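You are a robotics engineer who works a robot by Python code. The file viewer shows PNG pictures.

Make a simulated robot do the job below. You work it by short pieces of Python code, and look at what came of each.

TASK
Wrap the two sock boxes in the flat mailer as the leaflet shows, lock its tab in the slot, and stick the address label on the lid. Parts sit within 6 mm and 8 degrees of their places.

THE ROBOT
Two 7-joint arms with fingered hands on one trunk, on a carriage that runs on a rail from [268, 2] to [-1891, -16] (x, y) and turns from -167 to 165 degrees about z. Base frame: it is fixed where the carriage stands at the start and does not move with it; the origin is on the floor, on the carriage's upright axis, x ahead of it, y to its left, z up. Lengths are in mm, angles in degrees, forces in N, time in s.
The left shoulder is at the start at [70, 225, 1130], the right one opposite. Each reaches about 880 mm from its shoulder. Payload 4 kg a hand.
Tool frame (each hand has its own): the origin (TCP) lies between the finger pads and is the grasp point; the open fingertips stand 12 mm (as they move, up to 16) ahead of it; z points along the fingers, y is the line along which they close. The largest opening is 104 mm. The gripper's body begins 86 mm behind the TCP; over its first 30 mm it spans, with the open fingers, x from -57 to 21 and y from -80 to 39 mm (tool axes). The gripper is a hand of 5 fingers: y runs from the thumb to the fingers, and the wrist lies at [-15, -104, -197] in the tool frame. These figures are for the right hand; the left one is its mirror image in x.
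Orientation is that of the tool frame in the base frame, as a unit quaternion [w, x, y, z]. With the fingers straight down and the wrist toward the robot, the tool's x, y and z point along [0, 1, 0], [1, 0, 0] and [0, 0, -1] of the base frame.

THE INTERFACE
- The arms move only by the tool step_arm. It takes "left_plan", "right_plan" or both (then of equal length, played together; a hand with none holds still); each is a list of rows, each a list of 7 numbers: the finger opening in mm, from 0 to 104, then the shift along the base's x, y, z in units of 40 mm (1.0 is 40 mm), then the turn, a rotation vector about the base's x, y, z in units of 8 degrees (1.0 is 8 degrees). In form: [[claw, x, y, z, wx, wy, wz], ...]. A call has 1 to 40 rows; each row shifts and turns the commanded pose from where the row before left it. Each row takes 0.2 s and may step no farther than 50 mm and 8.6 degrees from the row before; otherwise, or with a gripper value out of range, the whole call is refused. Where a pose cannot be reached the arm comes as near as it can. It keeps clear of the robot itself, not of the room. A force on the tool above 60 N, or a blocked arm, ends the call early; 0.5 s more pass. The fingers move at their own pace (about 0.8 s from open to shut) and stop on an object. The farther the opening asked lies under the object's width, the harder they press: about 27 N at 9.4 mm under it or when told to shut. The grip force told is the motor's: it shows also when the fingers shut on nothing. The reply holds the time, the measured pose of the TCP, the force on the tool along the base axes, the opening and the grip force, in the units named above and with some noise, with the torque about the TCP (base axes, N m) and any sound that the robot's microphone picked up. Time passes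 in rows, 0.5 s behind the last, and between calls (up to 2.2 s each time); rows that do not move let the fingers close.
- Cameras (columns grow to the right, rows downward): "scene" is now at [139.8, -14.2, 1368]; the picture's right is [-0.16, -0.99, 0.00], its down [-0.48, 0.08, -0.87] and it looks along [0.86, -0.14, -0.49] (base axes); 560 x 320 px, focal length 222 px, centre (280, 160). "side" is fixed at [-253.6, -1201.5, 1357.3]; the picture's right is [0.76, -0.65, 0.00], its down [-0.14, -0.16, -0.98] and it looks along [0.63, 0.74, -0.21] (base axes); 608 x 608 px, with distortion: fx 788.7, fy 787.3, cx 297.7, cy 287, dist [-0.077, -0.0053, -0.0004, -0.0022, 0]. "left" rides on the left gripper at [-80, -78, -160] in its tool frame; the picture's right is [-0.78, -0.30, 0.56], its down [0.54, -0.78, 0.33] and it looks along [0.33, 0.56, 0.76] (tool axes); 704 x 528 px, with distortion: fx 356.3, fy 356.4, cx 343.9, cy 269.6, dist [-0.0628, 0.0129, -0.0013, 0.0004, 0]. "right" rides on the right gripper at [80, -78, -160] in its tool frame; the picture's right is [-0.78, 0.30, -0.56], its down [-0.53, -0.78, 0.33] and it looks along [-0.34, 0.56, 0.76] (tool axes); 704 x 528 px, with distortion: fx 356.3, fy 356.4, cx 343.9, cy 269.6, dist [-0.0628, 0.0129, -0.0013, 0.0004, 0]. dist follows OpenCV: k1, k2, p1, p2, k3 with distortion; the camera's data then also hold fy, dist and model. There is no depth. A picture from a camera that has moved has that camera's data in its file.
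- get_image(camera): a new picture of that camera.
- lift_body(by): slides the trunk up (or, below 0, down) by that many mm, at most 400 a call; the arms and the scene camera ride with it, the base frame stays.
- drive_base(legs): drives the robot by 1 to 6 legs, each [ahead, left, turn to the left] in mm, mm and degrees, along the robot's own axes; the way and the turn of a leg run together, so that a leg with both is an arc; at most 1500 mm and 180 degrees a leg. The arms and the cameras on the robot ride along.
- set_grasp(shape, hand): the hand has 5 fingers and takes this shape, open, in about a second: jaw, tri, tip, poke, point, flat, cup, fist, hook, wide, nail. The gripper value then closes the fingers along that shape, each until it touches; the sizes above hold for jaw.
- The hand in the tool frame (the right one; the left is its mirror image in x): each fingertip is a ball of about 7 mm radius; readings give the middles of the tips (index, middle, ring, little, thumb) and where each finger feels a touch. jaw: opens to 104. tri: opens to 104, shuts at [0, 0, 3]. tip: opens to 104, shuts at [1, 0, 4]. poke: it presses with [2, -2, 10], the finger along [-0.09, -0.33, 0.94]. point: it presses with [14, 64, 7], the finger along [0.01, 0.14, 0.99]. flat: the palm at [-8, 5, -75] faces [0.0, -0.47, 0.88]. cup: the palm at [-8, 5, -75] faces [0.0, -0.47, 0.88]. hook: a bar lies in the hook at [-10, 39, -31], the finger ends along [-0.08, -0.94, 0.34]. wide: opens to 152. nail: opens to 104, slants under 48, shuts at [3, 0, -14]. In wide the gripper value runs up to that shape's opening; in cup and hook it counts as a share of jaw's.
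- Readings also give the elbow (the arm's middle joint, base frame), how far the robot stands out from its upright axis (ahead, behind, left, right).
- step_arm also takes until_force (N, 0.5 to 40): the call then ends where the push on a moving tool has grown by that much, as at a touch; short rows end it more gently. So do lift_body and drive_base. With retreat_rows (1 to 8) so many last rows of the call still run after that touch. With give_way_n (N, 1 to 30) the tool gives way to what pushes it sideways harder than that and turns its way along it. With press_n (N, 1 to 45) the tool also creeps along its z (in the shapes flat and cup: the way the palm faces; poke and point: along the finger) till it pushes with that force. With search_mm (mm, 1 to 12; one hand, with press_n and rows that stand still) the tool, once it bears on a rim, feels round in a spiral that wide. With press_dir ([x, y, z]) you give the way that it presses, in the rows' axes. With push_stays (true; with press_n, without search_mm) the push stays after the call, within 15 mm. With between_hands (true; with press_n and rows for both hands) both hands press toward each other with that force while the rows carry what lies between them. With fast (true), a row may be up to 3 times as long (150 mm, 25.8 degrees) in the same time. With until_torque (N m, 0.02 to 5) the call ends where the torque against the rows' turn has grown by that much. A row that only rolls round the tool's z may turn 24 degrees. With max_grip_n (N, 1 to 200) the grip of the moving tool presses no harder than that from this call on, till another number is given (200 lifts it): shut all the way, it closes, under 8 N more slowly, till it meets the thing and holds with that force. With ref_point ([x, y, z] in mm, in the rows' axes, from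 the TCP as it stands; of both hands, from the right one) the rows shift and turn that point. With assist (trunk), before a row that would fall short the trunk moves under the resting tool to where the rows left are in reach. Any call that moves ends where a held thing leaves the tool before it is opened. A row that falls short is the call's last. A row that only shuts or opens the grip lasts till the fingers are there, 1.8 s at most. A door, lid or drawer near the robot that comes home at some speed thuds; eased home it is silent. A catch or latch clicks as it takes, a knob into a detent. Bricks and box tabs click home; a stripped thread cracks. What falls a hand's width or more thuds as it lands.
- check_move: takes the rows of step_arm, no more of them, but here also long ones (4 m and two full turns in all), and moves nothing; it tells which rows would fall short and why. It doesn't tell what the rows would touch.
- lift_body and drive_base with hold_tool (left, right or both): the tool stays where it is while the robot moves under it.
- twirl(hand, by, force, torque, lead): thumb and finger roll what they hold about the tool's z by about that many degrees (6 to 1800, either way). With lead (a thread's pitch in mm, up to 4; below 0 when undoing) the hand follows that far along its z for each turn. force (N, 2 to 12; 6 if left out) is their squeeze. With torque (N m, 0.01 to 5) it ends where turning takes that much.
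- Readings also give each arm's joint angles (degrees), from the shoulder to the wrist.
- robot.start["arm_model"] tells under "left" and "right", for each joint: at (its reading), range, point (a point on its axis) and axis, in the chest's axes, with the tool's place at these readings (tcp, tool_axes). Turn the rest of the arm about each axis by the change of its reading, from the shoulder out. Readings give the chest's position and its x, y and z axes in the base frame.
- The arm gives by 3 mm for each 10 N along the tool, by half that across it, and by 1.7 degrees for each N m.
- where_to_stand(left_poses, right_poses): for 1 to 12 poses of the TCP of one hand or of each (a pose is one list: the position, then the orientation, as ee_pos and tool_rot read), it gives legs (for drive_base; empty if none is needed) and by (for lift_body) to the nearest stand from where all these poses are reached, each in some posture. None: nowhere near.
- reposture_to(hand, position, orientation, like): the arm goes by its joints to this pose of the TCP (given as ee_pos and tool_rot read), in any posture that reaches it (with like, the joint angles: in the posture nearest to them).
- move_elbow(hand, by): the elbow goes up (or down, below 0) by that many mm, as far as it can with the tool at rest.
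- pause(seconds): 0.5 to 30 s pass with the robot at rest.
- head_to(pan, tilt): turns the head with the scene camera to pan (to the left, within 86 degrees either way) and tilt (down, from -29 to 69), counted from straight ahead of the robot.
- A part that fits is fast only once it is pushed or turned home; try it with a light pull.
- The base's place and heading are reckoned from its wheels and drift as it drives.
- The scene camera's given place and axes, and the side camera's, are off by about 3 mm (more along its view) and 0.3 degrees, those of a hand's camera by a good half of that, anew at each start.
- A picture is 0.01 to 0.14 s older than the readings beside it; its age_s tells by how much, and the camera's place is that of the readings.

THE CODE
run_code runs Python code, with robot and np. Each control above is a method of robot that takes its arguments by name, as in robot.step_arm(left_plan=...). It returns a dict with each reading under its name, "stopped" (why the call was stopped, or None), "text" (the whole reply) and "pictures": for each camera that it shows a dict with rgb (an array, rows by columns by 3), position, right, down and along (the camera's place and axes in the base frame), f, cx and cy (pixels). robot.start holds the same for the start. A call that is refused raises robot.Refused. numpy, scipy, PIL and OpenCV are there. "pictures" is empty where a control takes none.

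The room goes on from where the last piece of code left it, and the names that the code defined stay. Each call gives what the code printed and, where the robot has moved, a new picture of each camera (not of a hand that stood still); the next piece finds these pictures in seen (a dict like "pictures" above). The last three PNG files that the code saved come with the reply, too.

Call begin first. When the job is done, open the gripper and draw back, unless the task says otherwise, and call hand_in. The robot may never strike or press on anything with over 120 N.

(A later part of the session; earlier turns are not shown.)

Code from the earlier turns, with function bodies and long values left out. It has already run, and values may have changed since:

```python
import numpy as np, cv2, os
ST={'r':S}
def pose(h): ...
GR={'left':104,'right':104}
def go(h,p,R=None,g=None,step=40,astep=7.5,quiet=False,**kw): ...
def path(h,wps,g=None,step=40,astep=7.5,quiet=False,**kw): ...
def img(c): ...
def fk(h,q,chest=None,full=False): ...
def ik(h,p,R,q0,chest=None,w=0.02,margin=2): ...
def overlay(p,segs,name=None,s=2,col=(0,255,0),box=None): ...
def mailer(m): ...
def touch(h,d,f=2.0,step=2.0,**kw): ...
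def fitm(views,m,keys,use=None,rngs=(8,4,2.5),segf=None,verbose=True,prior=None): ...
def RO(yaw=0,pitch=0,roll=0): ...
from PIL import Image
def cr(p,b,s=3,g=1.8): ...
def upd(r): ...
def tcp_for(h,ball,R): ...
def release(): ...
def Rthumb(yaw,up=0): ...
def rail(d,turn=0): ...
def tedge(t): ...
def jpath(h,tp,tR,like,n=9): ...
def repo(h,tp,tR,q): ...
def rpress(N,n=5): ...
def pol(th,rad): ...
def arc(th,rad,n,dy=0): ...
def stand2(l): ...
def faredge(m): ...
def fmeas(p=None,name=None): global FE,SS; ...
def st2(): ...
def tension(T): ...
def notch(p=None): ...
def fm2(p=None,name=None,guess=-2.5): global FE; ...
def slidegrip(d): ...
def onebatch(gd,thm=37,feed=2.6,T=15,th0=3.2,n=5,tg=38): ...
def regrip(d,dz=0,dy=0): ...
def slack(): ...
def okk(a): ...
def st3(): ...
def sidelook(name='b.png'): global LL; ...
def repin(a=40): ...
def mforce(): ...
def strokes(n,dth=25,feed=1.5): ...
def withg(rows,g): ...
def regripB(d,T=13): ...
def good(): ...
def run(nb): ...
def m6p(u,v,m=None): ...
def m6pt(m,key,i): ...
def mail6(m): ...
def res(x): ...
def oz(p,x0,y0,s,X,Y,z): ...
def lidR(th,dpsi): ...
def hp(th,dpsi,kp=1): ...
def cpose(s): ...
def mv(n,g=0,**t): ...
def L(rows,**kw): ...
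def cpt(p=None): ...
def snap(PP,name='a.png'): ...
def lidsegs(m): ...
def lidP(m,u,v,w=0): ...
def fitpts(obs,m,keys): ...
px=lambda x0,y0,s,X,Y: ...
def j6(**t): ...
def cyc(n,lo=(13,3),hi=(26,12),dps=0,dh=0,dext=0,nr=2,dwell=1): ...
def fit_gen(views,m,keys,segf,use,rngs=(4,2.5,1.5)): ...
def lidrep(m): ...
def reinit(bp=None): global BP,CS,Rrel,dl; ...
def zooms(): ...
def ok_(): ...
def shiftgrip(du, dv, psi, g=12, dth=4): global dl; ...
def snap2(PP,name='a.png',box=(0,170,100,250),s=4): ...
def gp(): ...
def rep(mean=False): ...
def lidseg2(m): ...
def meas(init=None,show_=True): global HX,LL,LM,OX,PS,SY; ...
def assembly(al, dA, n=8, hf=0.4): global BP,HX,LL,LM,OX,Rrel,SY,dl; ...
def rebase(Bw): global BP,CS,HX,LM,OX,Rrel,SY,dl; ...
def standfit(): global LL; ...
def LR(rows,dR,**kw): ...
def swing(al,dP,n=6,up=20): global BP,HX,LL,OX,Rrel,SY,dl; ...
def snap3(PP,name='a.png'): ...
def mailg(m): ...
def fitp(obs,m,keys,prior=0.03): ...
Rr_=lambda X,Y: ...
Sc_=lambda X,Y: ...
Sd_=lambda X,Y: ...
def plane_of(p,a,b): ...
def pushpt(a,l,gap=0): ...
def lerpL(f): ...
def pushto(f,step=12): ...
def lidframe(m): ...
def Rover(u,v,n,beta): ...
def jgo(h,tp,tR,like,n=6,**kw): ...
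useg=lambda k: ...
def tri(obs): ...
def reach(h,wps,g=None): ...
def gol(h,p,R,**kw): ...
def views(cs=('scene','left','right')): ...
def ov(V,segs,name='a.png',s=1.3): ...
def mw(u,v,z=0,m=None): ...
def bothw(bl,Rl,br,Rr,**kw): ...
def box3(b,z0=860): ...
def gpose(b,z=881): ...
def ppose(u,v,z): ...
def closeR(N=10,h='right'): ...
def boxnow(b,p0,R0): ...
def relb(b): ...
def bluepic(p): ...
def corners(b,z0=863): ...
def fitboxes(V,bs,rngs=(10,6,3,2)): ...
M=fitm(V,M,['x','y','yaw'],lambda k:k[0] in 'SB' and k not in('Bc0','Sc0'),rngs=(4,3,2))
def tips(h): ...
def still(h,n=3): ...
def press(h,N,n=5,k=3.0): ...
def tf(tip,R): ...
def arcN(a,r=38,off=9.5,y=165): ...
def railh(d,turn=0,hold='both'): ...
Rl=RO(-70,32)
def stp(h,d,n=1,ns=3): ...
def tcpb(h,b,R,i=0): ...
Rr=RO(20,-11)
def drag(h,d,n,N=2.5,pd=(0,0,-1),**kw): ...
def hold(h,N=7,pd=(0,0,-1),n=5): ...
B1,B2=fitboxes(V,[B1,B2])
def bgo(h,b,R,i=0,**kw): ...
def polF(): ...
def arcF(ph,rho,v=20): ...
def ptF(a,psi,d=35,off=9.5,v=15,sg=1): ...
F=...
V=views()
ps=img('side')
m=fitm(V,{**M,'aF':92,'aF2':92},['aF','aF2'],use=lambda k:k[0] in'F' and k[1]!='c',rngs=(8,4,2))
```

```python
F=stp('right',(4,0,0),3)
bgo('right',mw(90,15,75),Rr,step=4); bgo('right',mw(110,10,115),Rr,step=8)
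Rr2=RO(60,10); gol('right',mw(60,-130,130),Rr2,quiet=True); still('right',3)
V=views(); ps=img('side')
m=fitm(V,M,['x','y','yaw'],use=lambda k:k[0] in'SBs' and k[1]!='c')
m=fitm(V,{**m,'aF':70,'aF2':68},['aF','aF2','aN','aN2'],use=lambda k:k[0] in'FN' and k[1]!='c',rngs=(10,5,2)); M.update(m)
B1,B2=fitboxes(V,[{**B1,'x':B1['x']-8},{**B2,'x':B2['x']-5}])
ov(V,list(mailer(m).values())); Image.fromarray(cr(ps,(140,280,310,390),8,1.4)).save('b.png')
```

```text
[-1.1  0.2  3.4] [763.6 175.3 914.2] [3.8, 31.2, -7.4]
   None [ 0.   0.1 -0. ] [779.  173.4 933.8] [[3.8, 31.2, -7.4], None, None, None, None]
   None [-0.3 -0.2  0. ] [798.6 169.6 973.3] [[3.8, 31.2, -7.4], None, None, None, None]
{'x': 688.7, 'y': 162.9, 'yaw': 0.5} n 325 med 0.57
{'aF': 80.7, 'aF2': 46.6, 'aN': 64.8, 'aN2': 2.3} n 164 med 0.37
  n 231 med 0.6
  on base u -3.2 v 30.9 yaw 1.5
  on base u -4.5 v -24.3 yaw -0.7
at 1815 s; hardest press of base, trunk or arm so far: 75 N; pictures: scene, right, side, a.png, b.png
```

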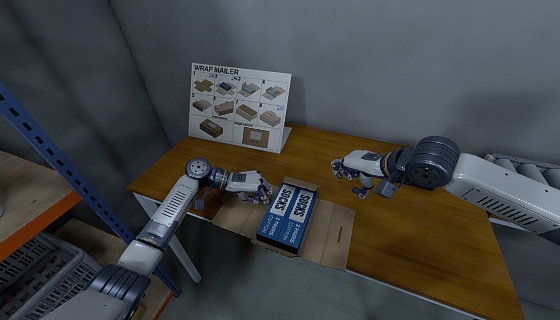

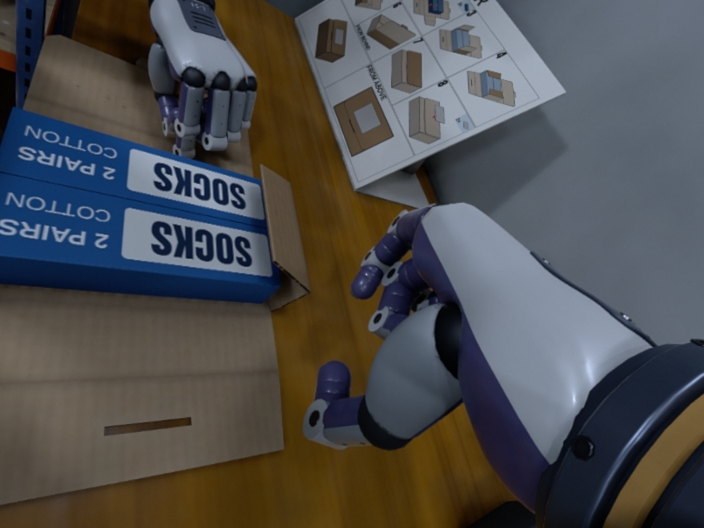

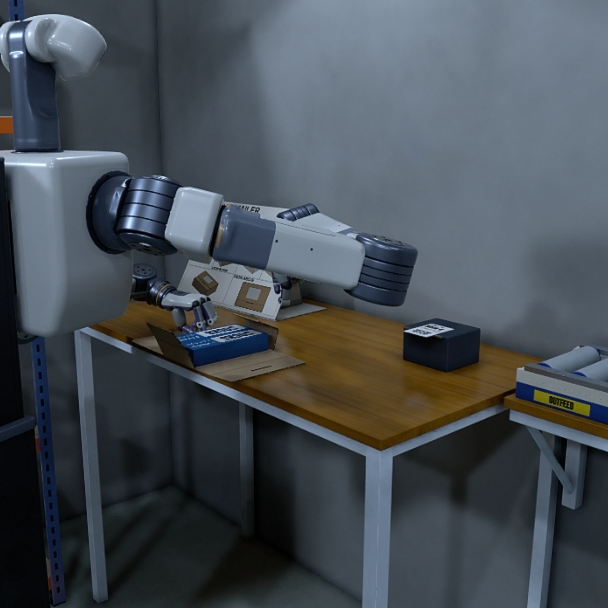

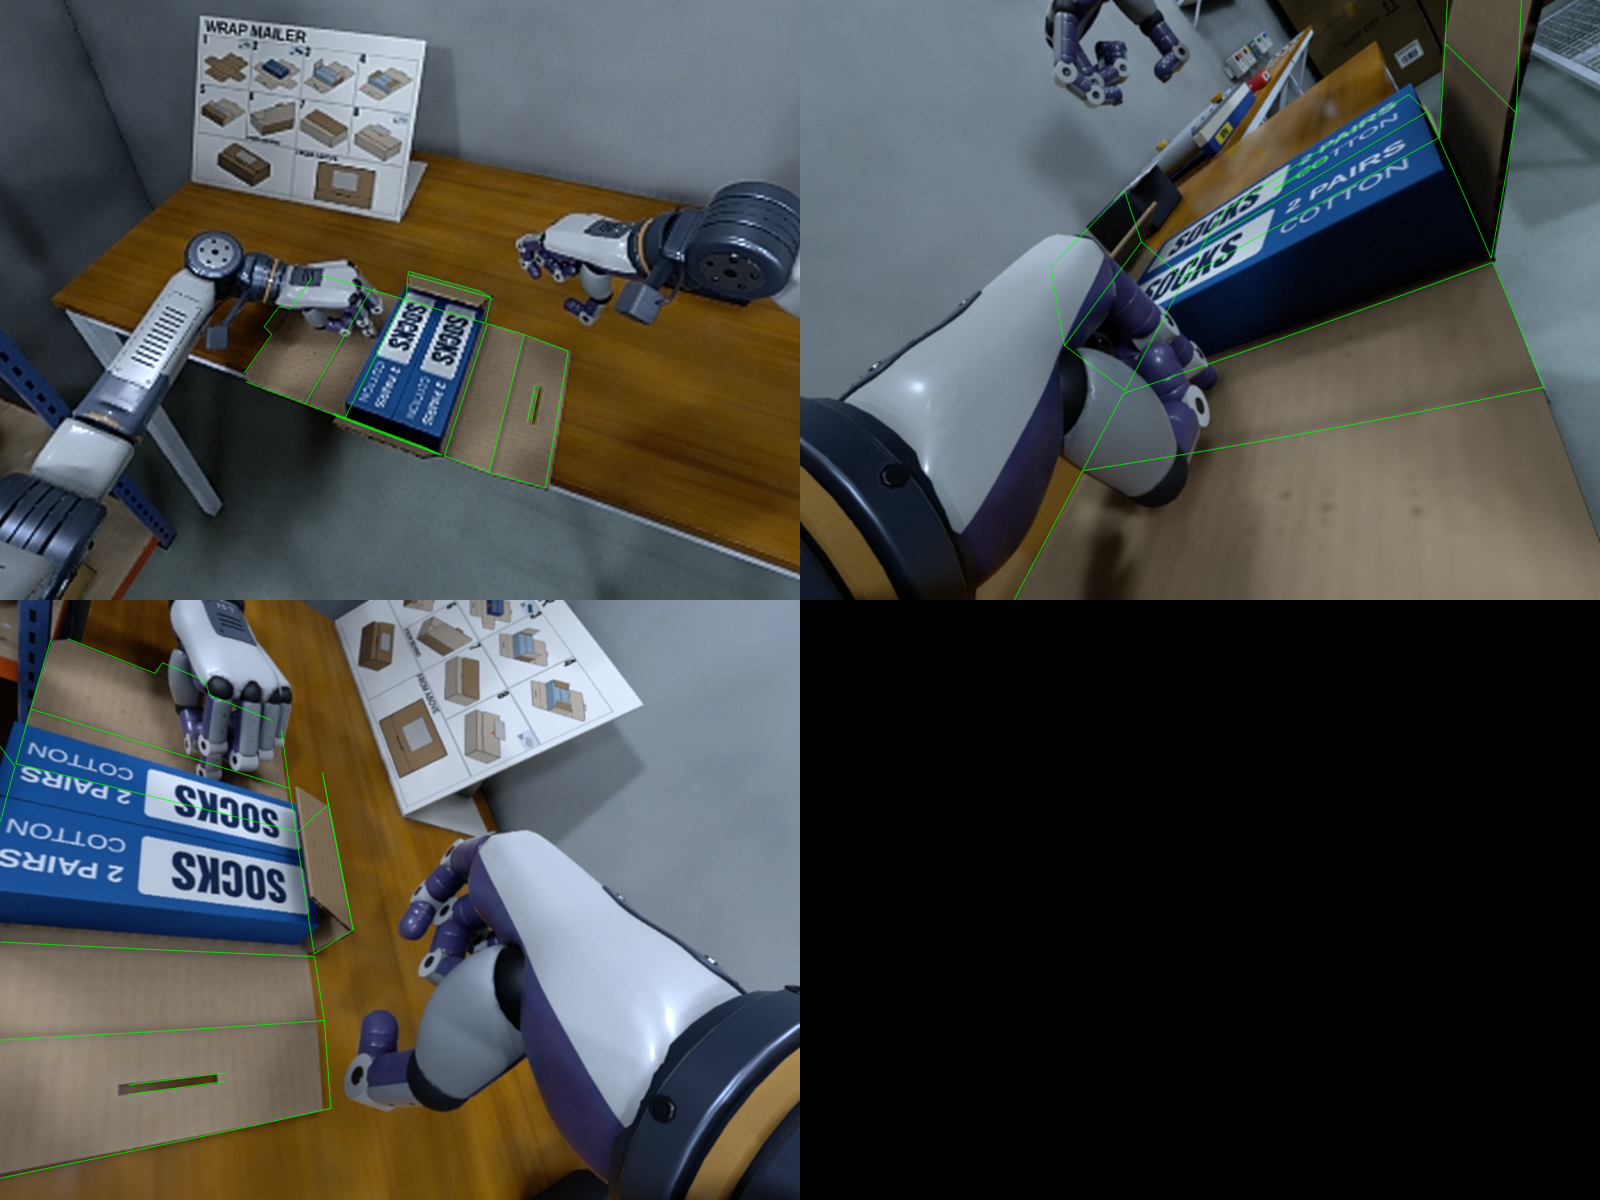

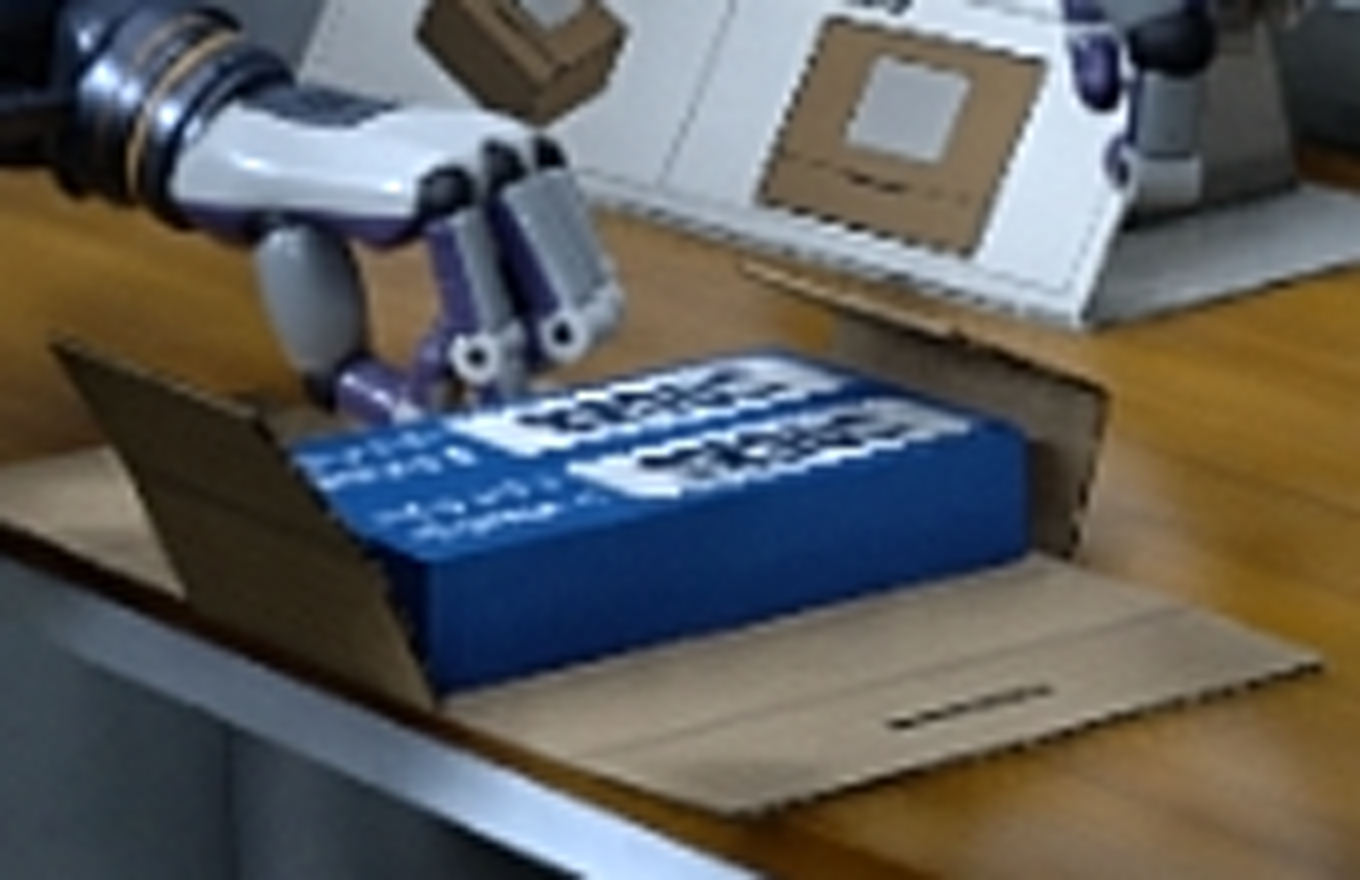

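```python
m=fitm(V,{**M,'aF':80,'aF2':78},['aF','aF2'],use=lambda k:k[0] in'F' and k[1]!='c',rngs=(8,4,2)); M.update(m)
ov(V[1:],list(mailer(m).values()))
r=upd(robot.set_grasp(shape='poke',hand='right')); GR['right']=104
for yaw,pitch in((50,30),(60,25),(40,30)):
    R=RO(yaw,pitch); q=ST['r']['right_joint angles']; print(yaw,pitch)
    for b in(mw(-150,-110,110),mw(-155,-15,70),mw(-100,-15,85),mw(-55,-15,52)):
        q,e,a=ik('right',tcp_for('right',b,R),R,q); pts=fk('right',q,full=True)[2]; print('  ',b.round(0),q.round(0),round(e,1),round(a,1),'elbow',pts[3].round(0),'cam',(tcp_for('right',b,R)+R@[80,-78,-160]).round(0))
```

```text
{'aF': 80.9, 'aF2': 73.6} n 107 med 0.75
50 30
   [540.  52. 970.] [-17.  44. -32. 142.  -7. -26.  36.] 45.2 13.7 elbow [ 355. -423.  974.] cam [ 384.  -13. 1072.]
   [534. 147. 930.] [ -6.  17. -49. 140. -17. -61.  22.] 0.0 0.0 elbow [ 343. -276.  891.] cam [ 378.   82. 1032.]
   [589. 147. 945.] [  3.  18. -43. 138.  -5. -63.  22.] 0.0 0.0 elbow [ 397. -268.  895.] cam [ 433.   83. 1047.]
   [634. 147. 912.] [  6.  21. -40. 129.   0. -54.  22.] 0.0 0.0 elbow [ 415. -281.  903.] cam [ 478.   83. 1014.]
60 25
   [540.  52. 970.] [ -2.  43. -24. 142.  46. -49.   4.] 36.2 11.9 elbow [ 417. -400.  966.] cam [ 402.  -30. 1085.]
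   [534. 147. 930.] [ -3.  15. -41. 140.   4. -66.   8.] 0.0 0.0 elbow [ 358. -264.  889.] cam [ 396.   65. 1045.]
   [589. 147. 945.] [  6.  17. -35. 136.  14. -68.   7.] 0.0 0.0 elbow [ 409. -255.  895.] cam [ 451.   65. 1060.]
   [634. 147. 912.] [  8.  19. -33. 127.  20. -59.   3.] 0.0 0.0 elbow [ 424. -267.  901.] cam [ 496.   65. 1027.]
40 30
   [540.  52. 970.] [-19.  27. -50. 142. -55. -50.  51.] 45.6 13.8 elbow [ 294. -349.  923.] cam [ 375.   16. 1072.]
   [534. 147. 930.] [ -5.  14. -55. 139. -33. -67.  33.] 0.0 0.0 elbow [ 337. -257.  887.] cam [ 369.  110. 1032.]
   [589. 147. 945.] [  3.  15. -48. 137. -21. -69.  31.] 0.0 0.0 elbow [ 387. -247.  889.] cam [ 424.  111. 1047.]
   [634. 147. 912.] [  5.  18. -44. 129. -16. -61.  33.] 0.0 0.0 elbow [ 405. -262.  895.] cam [ 469.  111. 1014.]
at 1817 s; hardest press of base, trunk or arm so far: 75 N; pictures: scene, right, side, a.png
```

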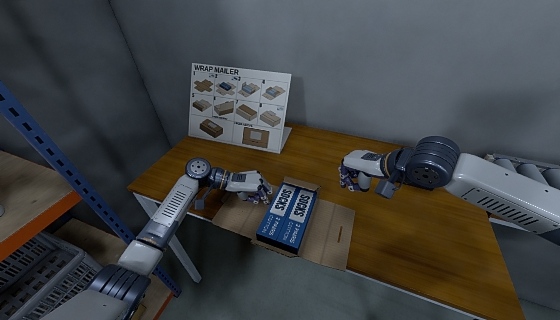

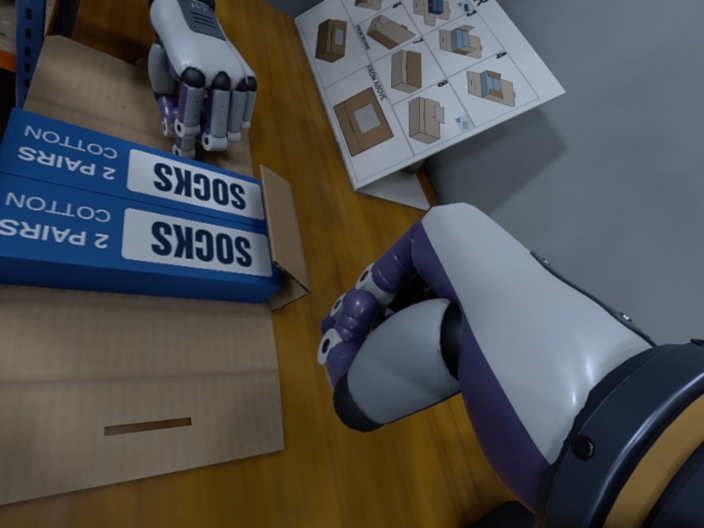

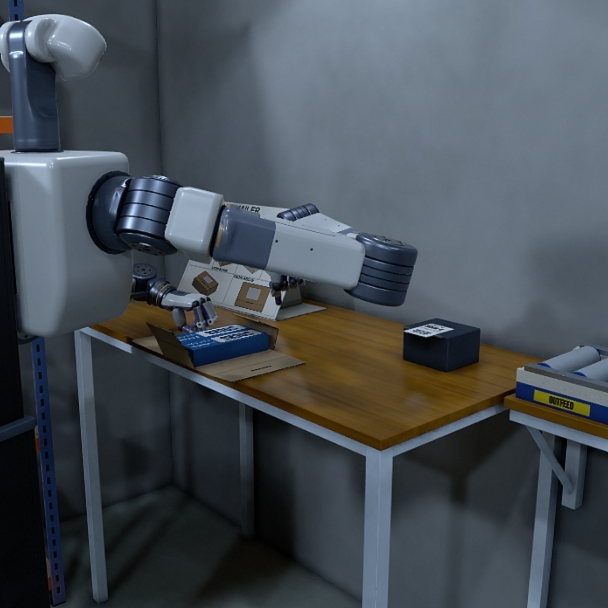

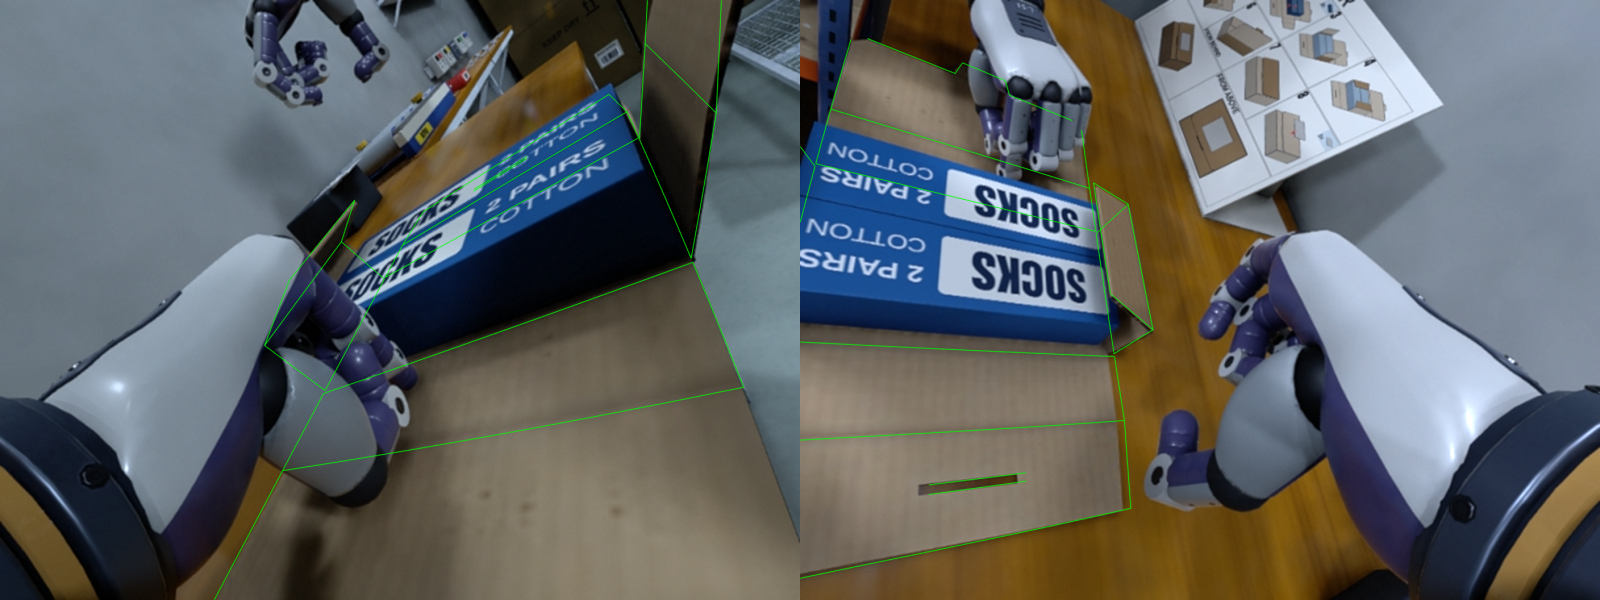

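```python
p,R=pose('left'); go('left',p+[0,0,20],R,quiet=True)
railh(-120,-7)
still('right',2); V=views()
m=fitm(V,M,['x','y','yaw'],use=lambda k:k[0] in'SBs' and k[1]!='c',rngs=(12,6,3)); M.update(m)
gol('left',tcp_for('left',mw(10,84,20),Rl),Rl,quiet=True)
touch('left',(0,0,-18),2.0); hold('left',7)
Rr=RO(35,35)
w=[(tcp_for('right',mw(-80,-120,140),RO(50,25)),RO(50,25)),(tcp_for('right',mw(-165,-30,125),Rr),Rr),(tcp_for('right',mw(-168,0,75),Rr),Rr)]
assert reach('right',w); path('right',w); print(ST['r']['right_joint angles'])
V=views(); ov(V,list(mailer(M).values()))
```

```text
None [80.2, 1.6, 11.5] [80.3, 1.1, 1220.0] [49.0, 15.8, -20.0, 43.5, 93.9, -80.1, -87.5] [69.1, 37.3, -67.0, 84.3, 78.3, -50.9, -8.0]
{'x': 686.2, 'y': 163.5, 'yaw': 0.0} n 356 med 0.95
t=1824.8 stopped=stopped in row 8 (left hand): the force on the tool changed by as much as was asked; the commanded pose now lies on the row's line, as far along as the tool got
  left p=[698.5, 248.6, 870.4] q=[0.27, 0.947, 0.167, 0.048] F=[-0.3, -0.3, 1.0] T=[-0.02, 0.03, 0.0] gap=0.0 gf=0.0
  left_touch: [[-1.7, -2.6, 8.5], None, None, None, None]
  hold left None [-0.2, 0.1, 7.3] [696.  246.6 867.9]
t=1829.3 stopped=None
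  right p=[519.7, 161.4, 940.1] q=[0.139, 0.436, 0.848, 0.267] F=[-1.3, 0.5, -0.7] T=[-0.02, 0.0, 0.03] gap=0.0 gf=0.1
  left_touch: [[-1.8, 0.1, 8.0], None, None, None, None]
[31.5, 20.9, -72.0, 123.7, -22.8, -70.2, 60.5]
at 1829 s; hardest press of base, trunk or arm so far: 75 N; pictures: scene, right, left, side, a.png
```

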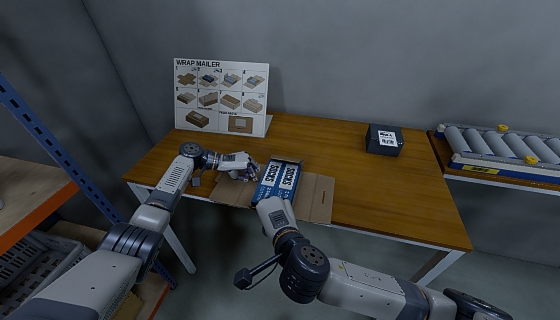

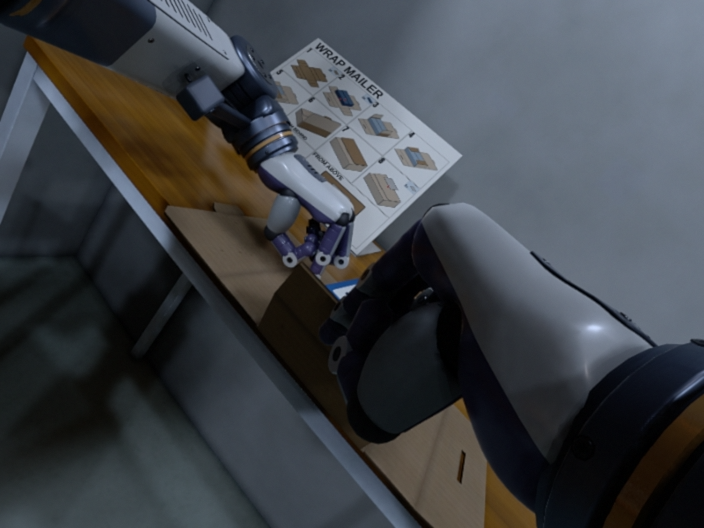

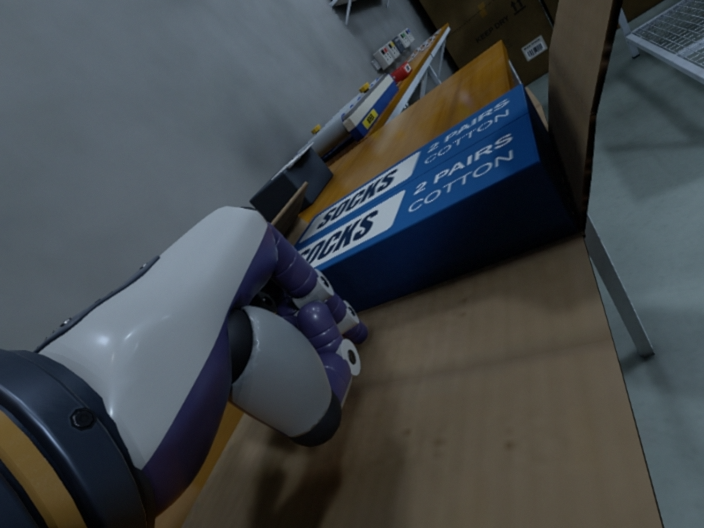

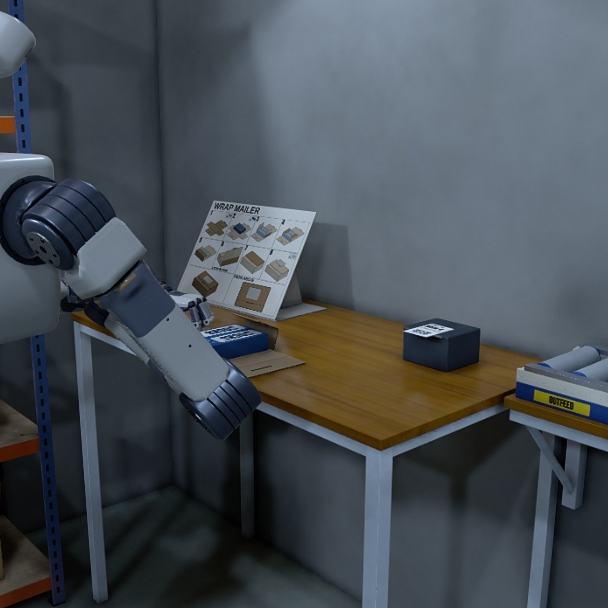

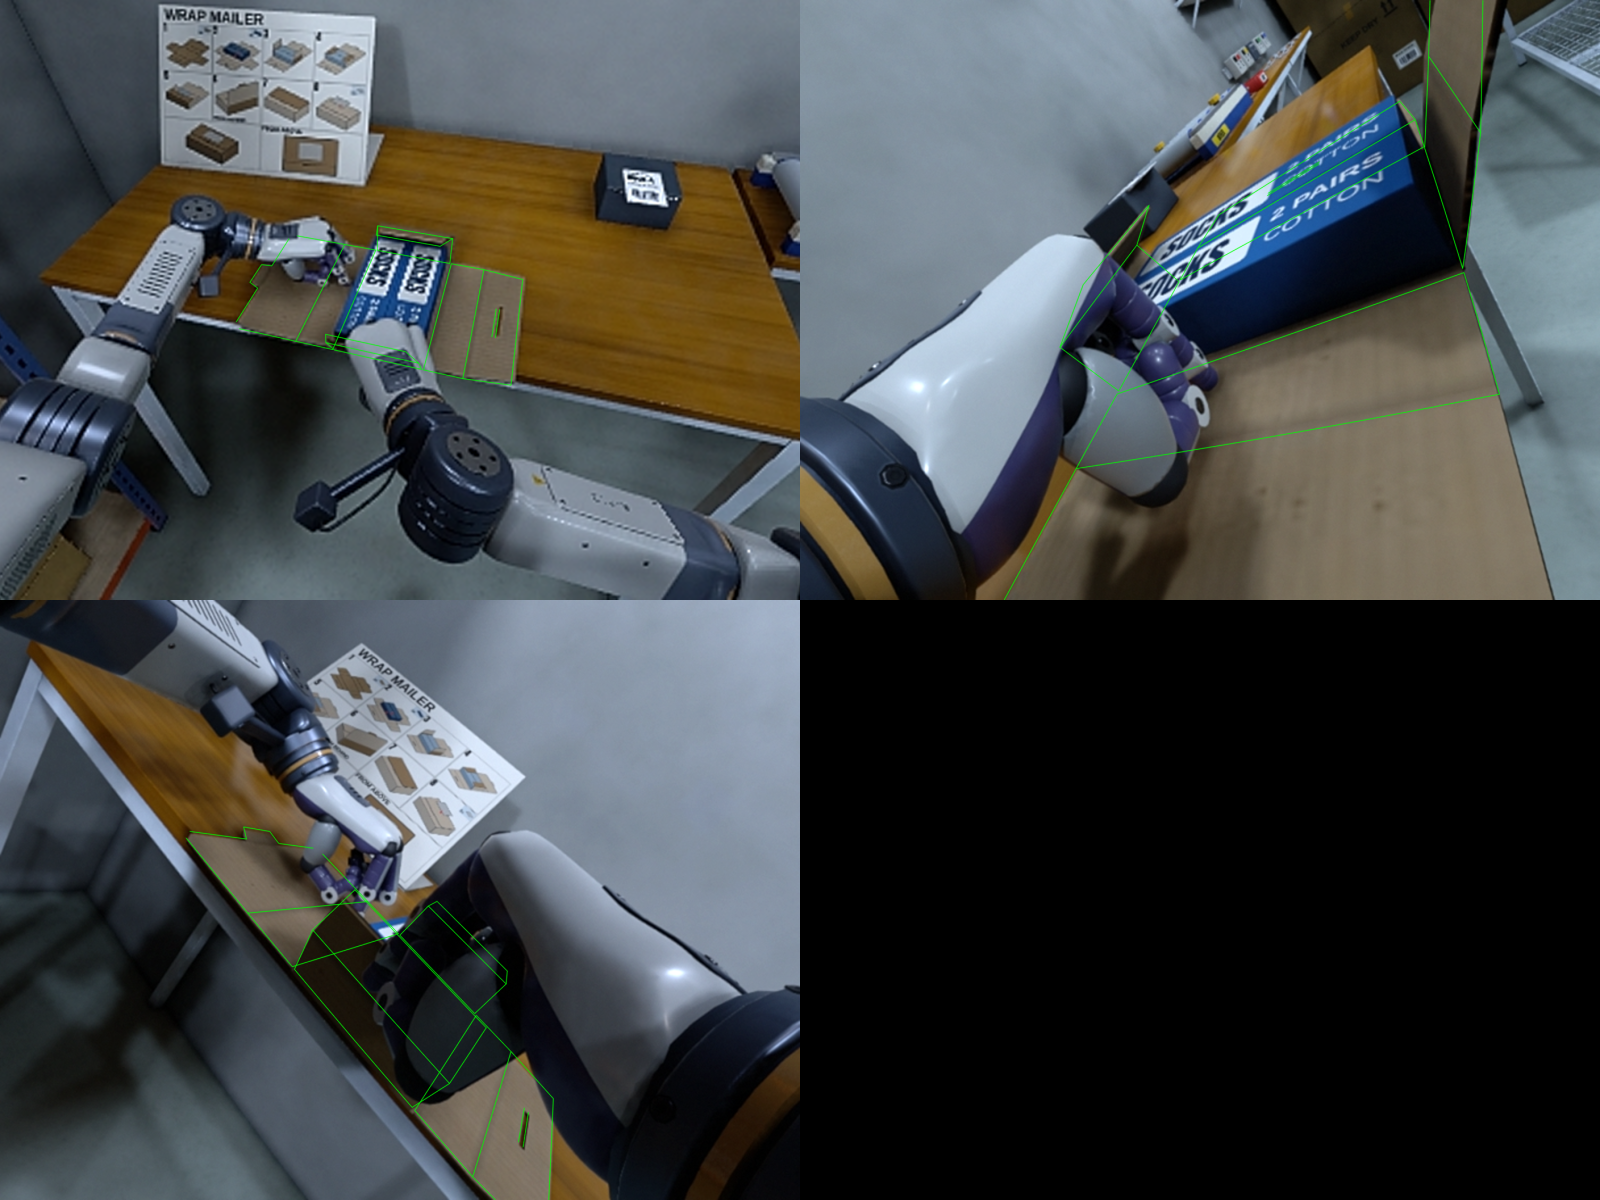

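```python
def arcNN(ph,rho,v=15):
    t=np.radians(ph); return mw(-M['L']/2-rho*np.cos(t),v,2+rho*np.sin(t))
for ph,rho in((60,86),(72,84),(84,82),(94,80),(101,79)):
    F=bgo('right',arcNN(ph,rho),Rr,step=4)
    if np.linalg.norm(F)>5: break
V=views(); ps=img('side')
m=fitm(V,{**M,'aN':102,'aN2':15},['aN','aN2'],use=lambda k:k[0] in'N' and k[1]!='c',rngs=(10,5,2))
ov(V,list(mailer(m).values()))
```

```text
None [-0.3 -0.1 -0.2] [542.5 178.  933.9] [[3.8, 31.2, -7.4], None, None, None, None]
   None [-0.1 -0.3 -0.2] [555.  175.9 941.1] [[-3.1, 6.0, 2.8], None, None, None, None]
   None [-0.9  0.1  0.4] [574.7 179.1 945.7] [[-2.8, 2.1, 8.8], None, None, None, None]
   None [-1.  -0.   0.8] [589.7 179.8 939.9] [[-3.5, 1.2, 9.6], None, None, None, None]
   None [-2.7  0.1  1. ] [601.4 181.3 943.4] [[-4.2, 5.9, 11.4], None, None, None, None]
{'aN': 97.6, 'aN2': 30.1} n 83 med 0.61
at 1842 s; hardest press of base, trunk or arm so far: 75 N; pictures: scene, right, side, a.png
```

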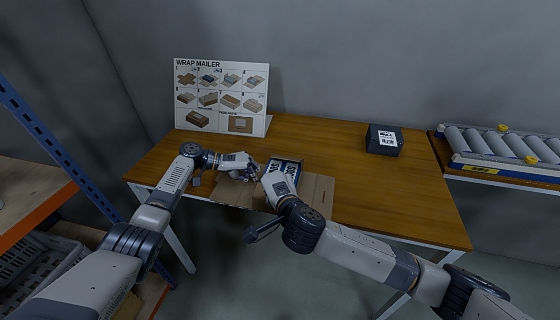

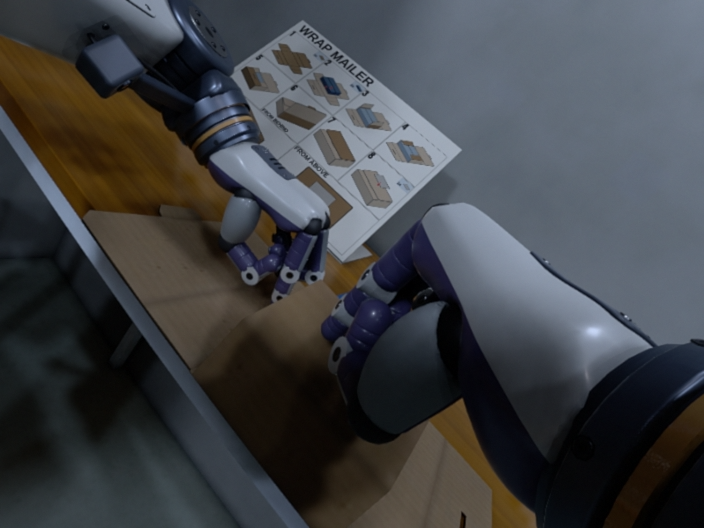

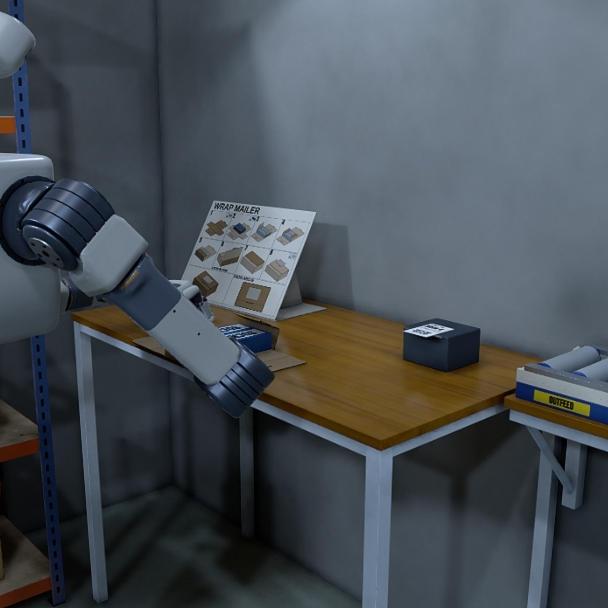

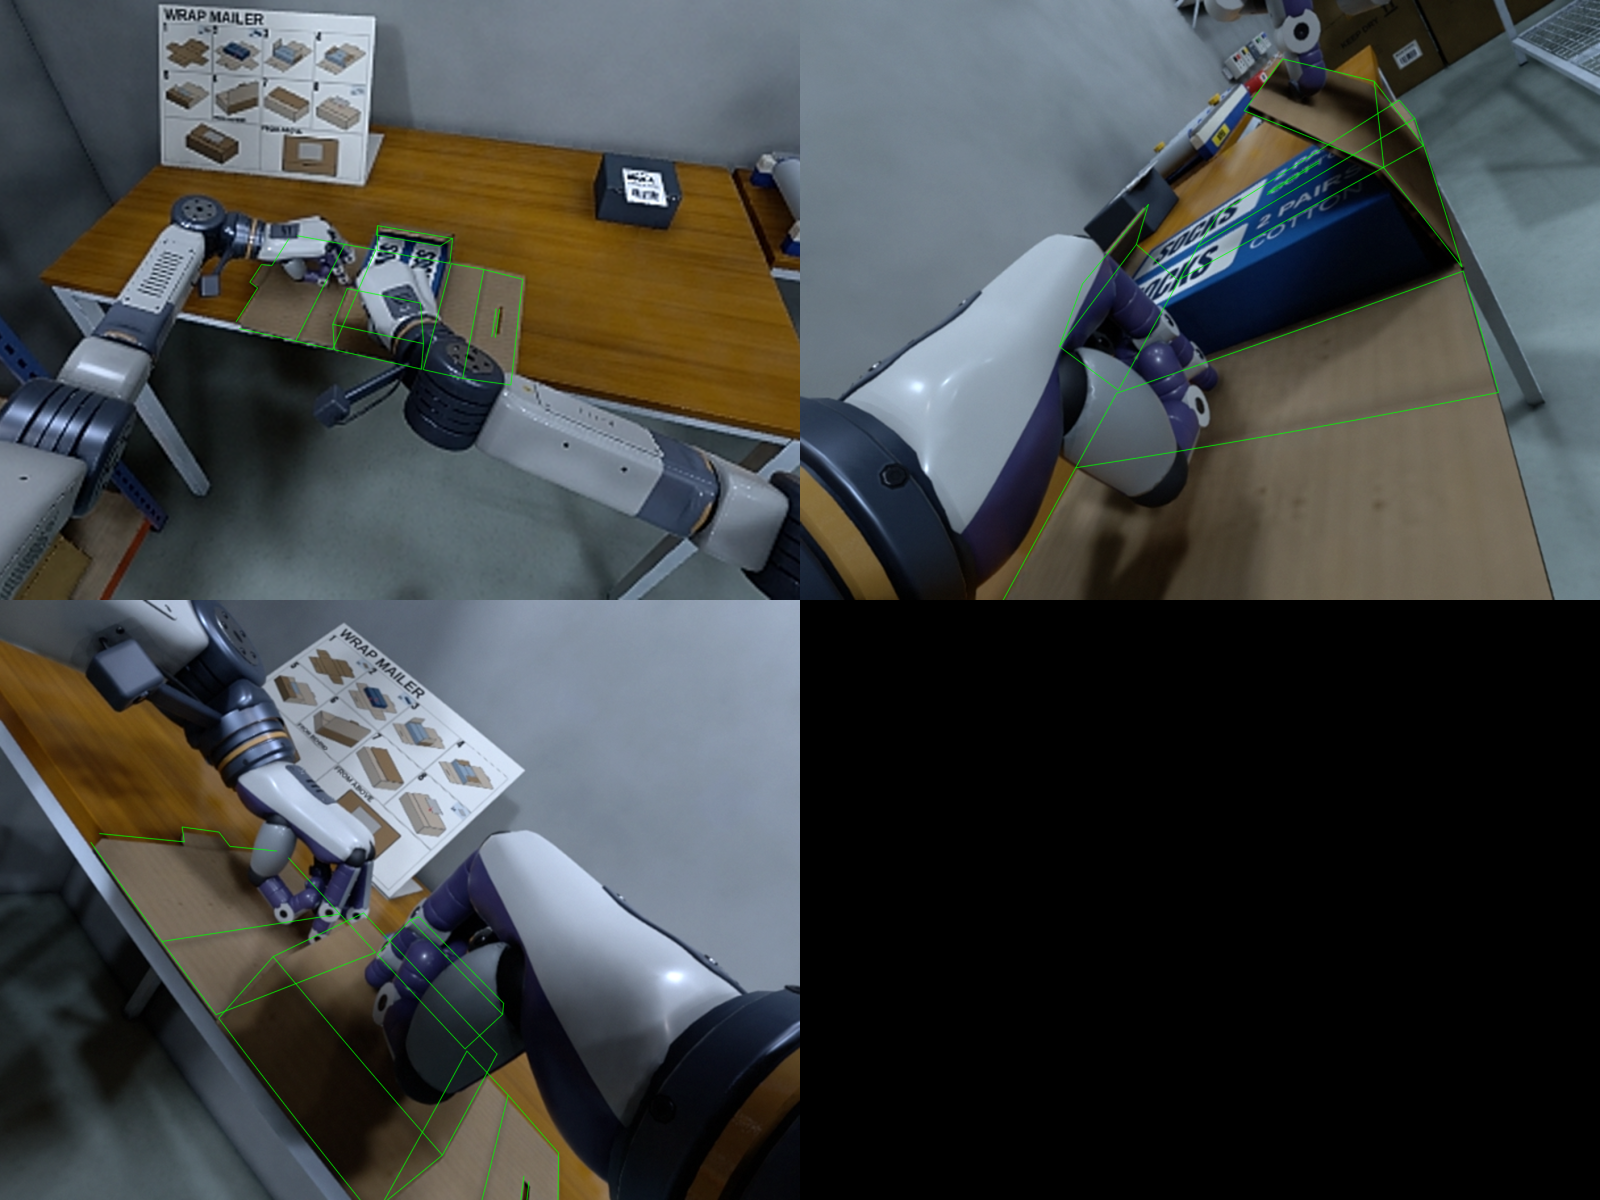

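```python
for psi in(138,152,166,178,186):
    F=bgo('right',ptF(103,psi,d=31,sg=-1),Rr,step=3)
    if np.linalg.norm(F)>5.5: break
V=views(); ps=img('side')
m=fitm(V,{**M,'aN':102,'aN2':82},['aN','aN2'],use=lambda k:k[0] in'N' and k[1]!='c',rngs=(10,5,2))
ov(V,list(mailer(m).values()))
```

```text
None [-1.6  1.3  2.6] [608.7 174.3 935.5] [[-2.4, 0.2, 9.2], None, None, None, None]
   None [-1.4 -1.4  3.1] [611.  175.6 930.5] [[-1.8, -6.5, 6.8], None, None, None, None]
   None [-1.2 -0.3  2. ] [623.2 179.  924.8] [[-1.9, -4.8, 7.3], None, None, None, None]
   None [-1.  -0.3  1.5] [627.9 181.1 922.2] [[1.8, -5.1, 7.0], None, None, None, None]
   None [0.3 0.4 1.4] [631.4 181.  915.4] [[2.3, -0.9, 8.7], None, None, None, None]
{'aN': 98.0, 'aN2': 82.8} n 85 med 0.7
at 1853 s; hardest press of base, trunk or arm so far: 75 N; pictures: scene, right, side, a.png
```

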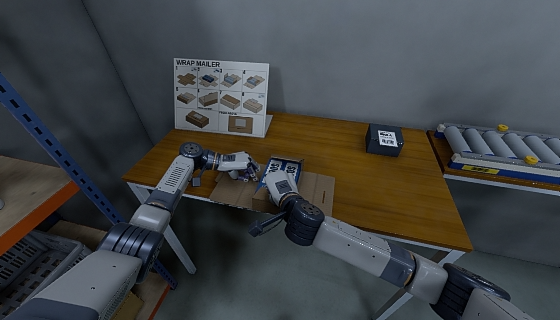

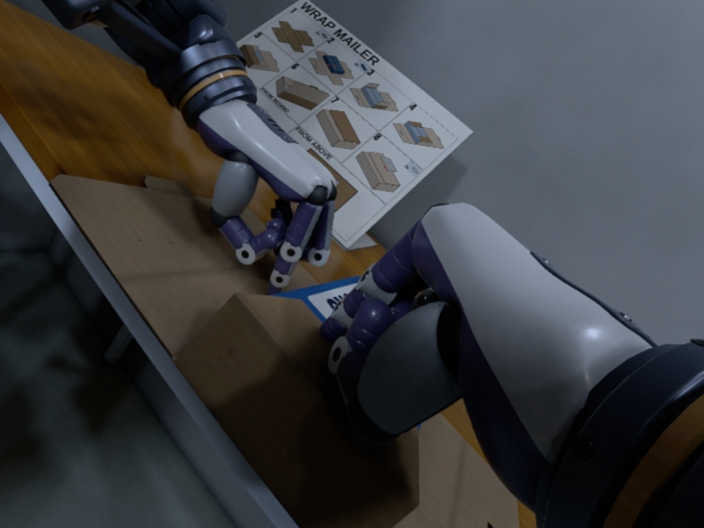

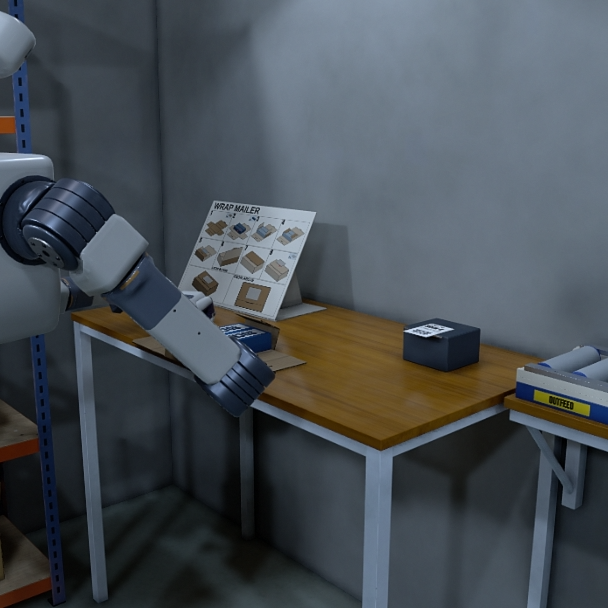

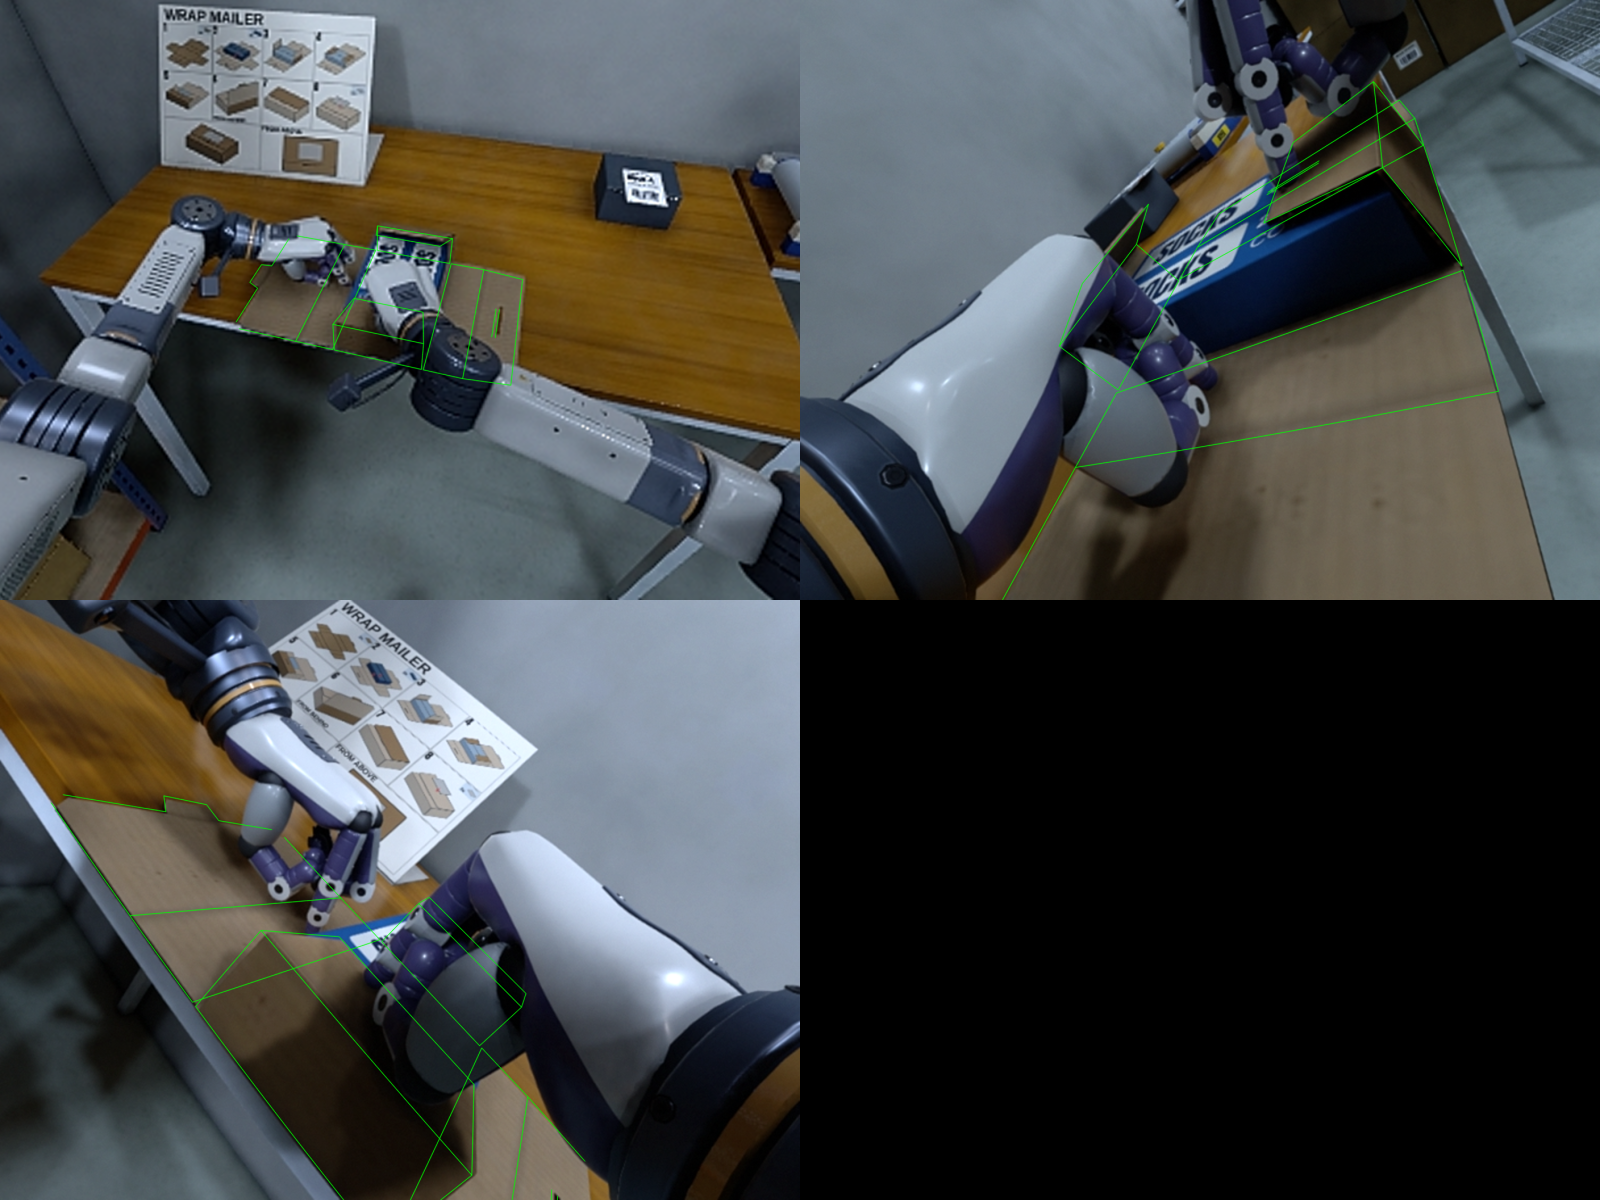

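```python
for i in range(4):
    F=stp('right',(0,0,-1.7),2)
    if F[2]>2.6: break
for i in range(3): F=stp('right',(-5,0,0),3)
V=views()
m=fitm(V,{**M,'aN':85,'aN2':102},['aN','aN2'],use=lambda k:k[0] in'N' and k[1]!='c',rngs=(10,5,2))
ov(V[1:],list(mailer(m).values()))
```

```text
[1.1 0.7 1.5] [626.9 178.5 911.3] [3.2, -5.6, 6.7]
   [ 0.3 -0.2  2.5] [628.7 179.4 910.6] [3.1, -2.8, 6.8]
   [-0.  -0.4  4. ] [628.6 179.2 910. ] [2.1, -2.6, 7.0]
   [1.9 0.2 3.9] [624.8 178.  911.2] [3.3, -3.8, 6.3]
   [ 1.4 -0.1  4.7] [620.6 178.2 910.6] [2.8, -3.5, 6.4]
   [ 0.7 -0.7  3.4] [614.8 179.5 910.4] [2.0, -0.9, 7.7]
{'aN': 82.4, 'aN2': 102.9} n 64 med 0.62
at 1863 s; hardest press of base, trunk or arm so far: 75 N; pictures: scene, right, side, a.png
```

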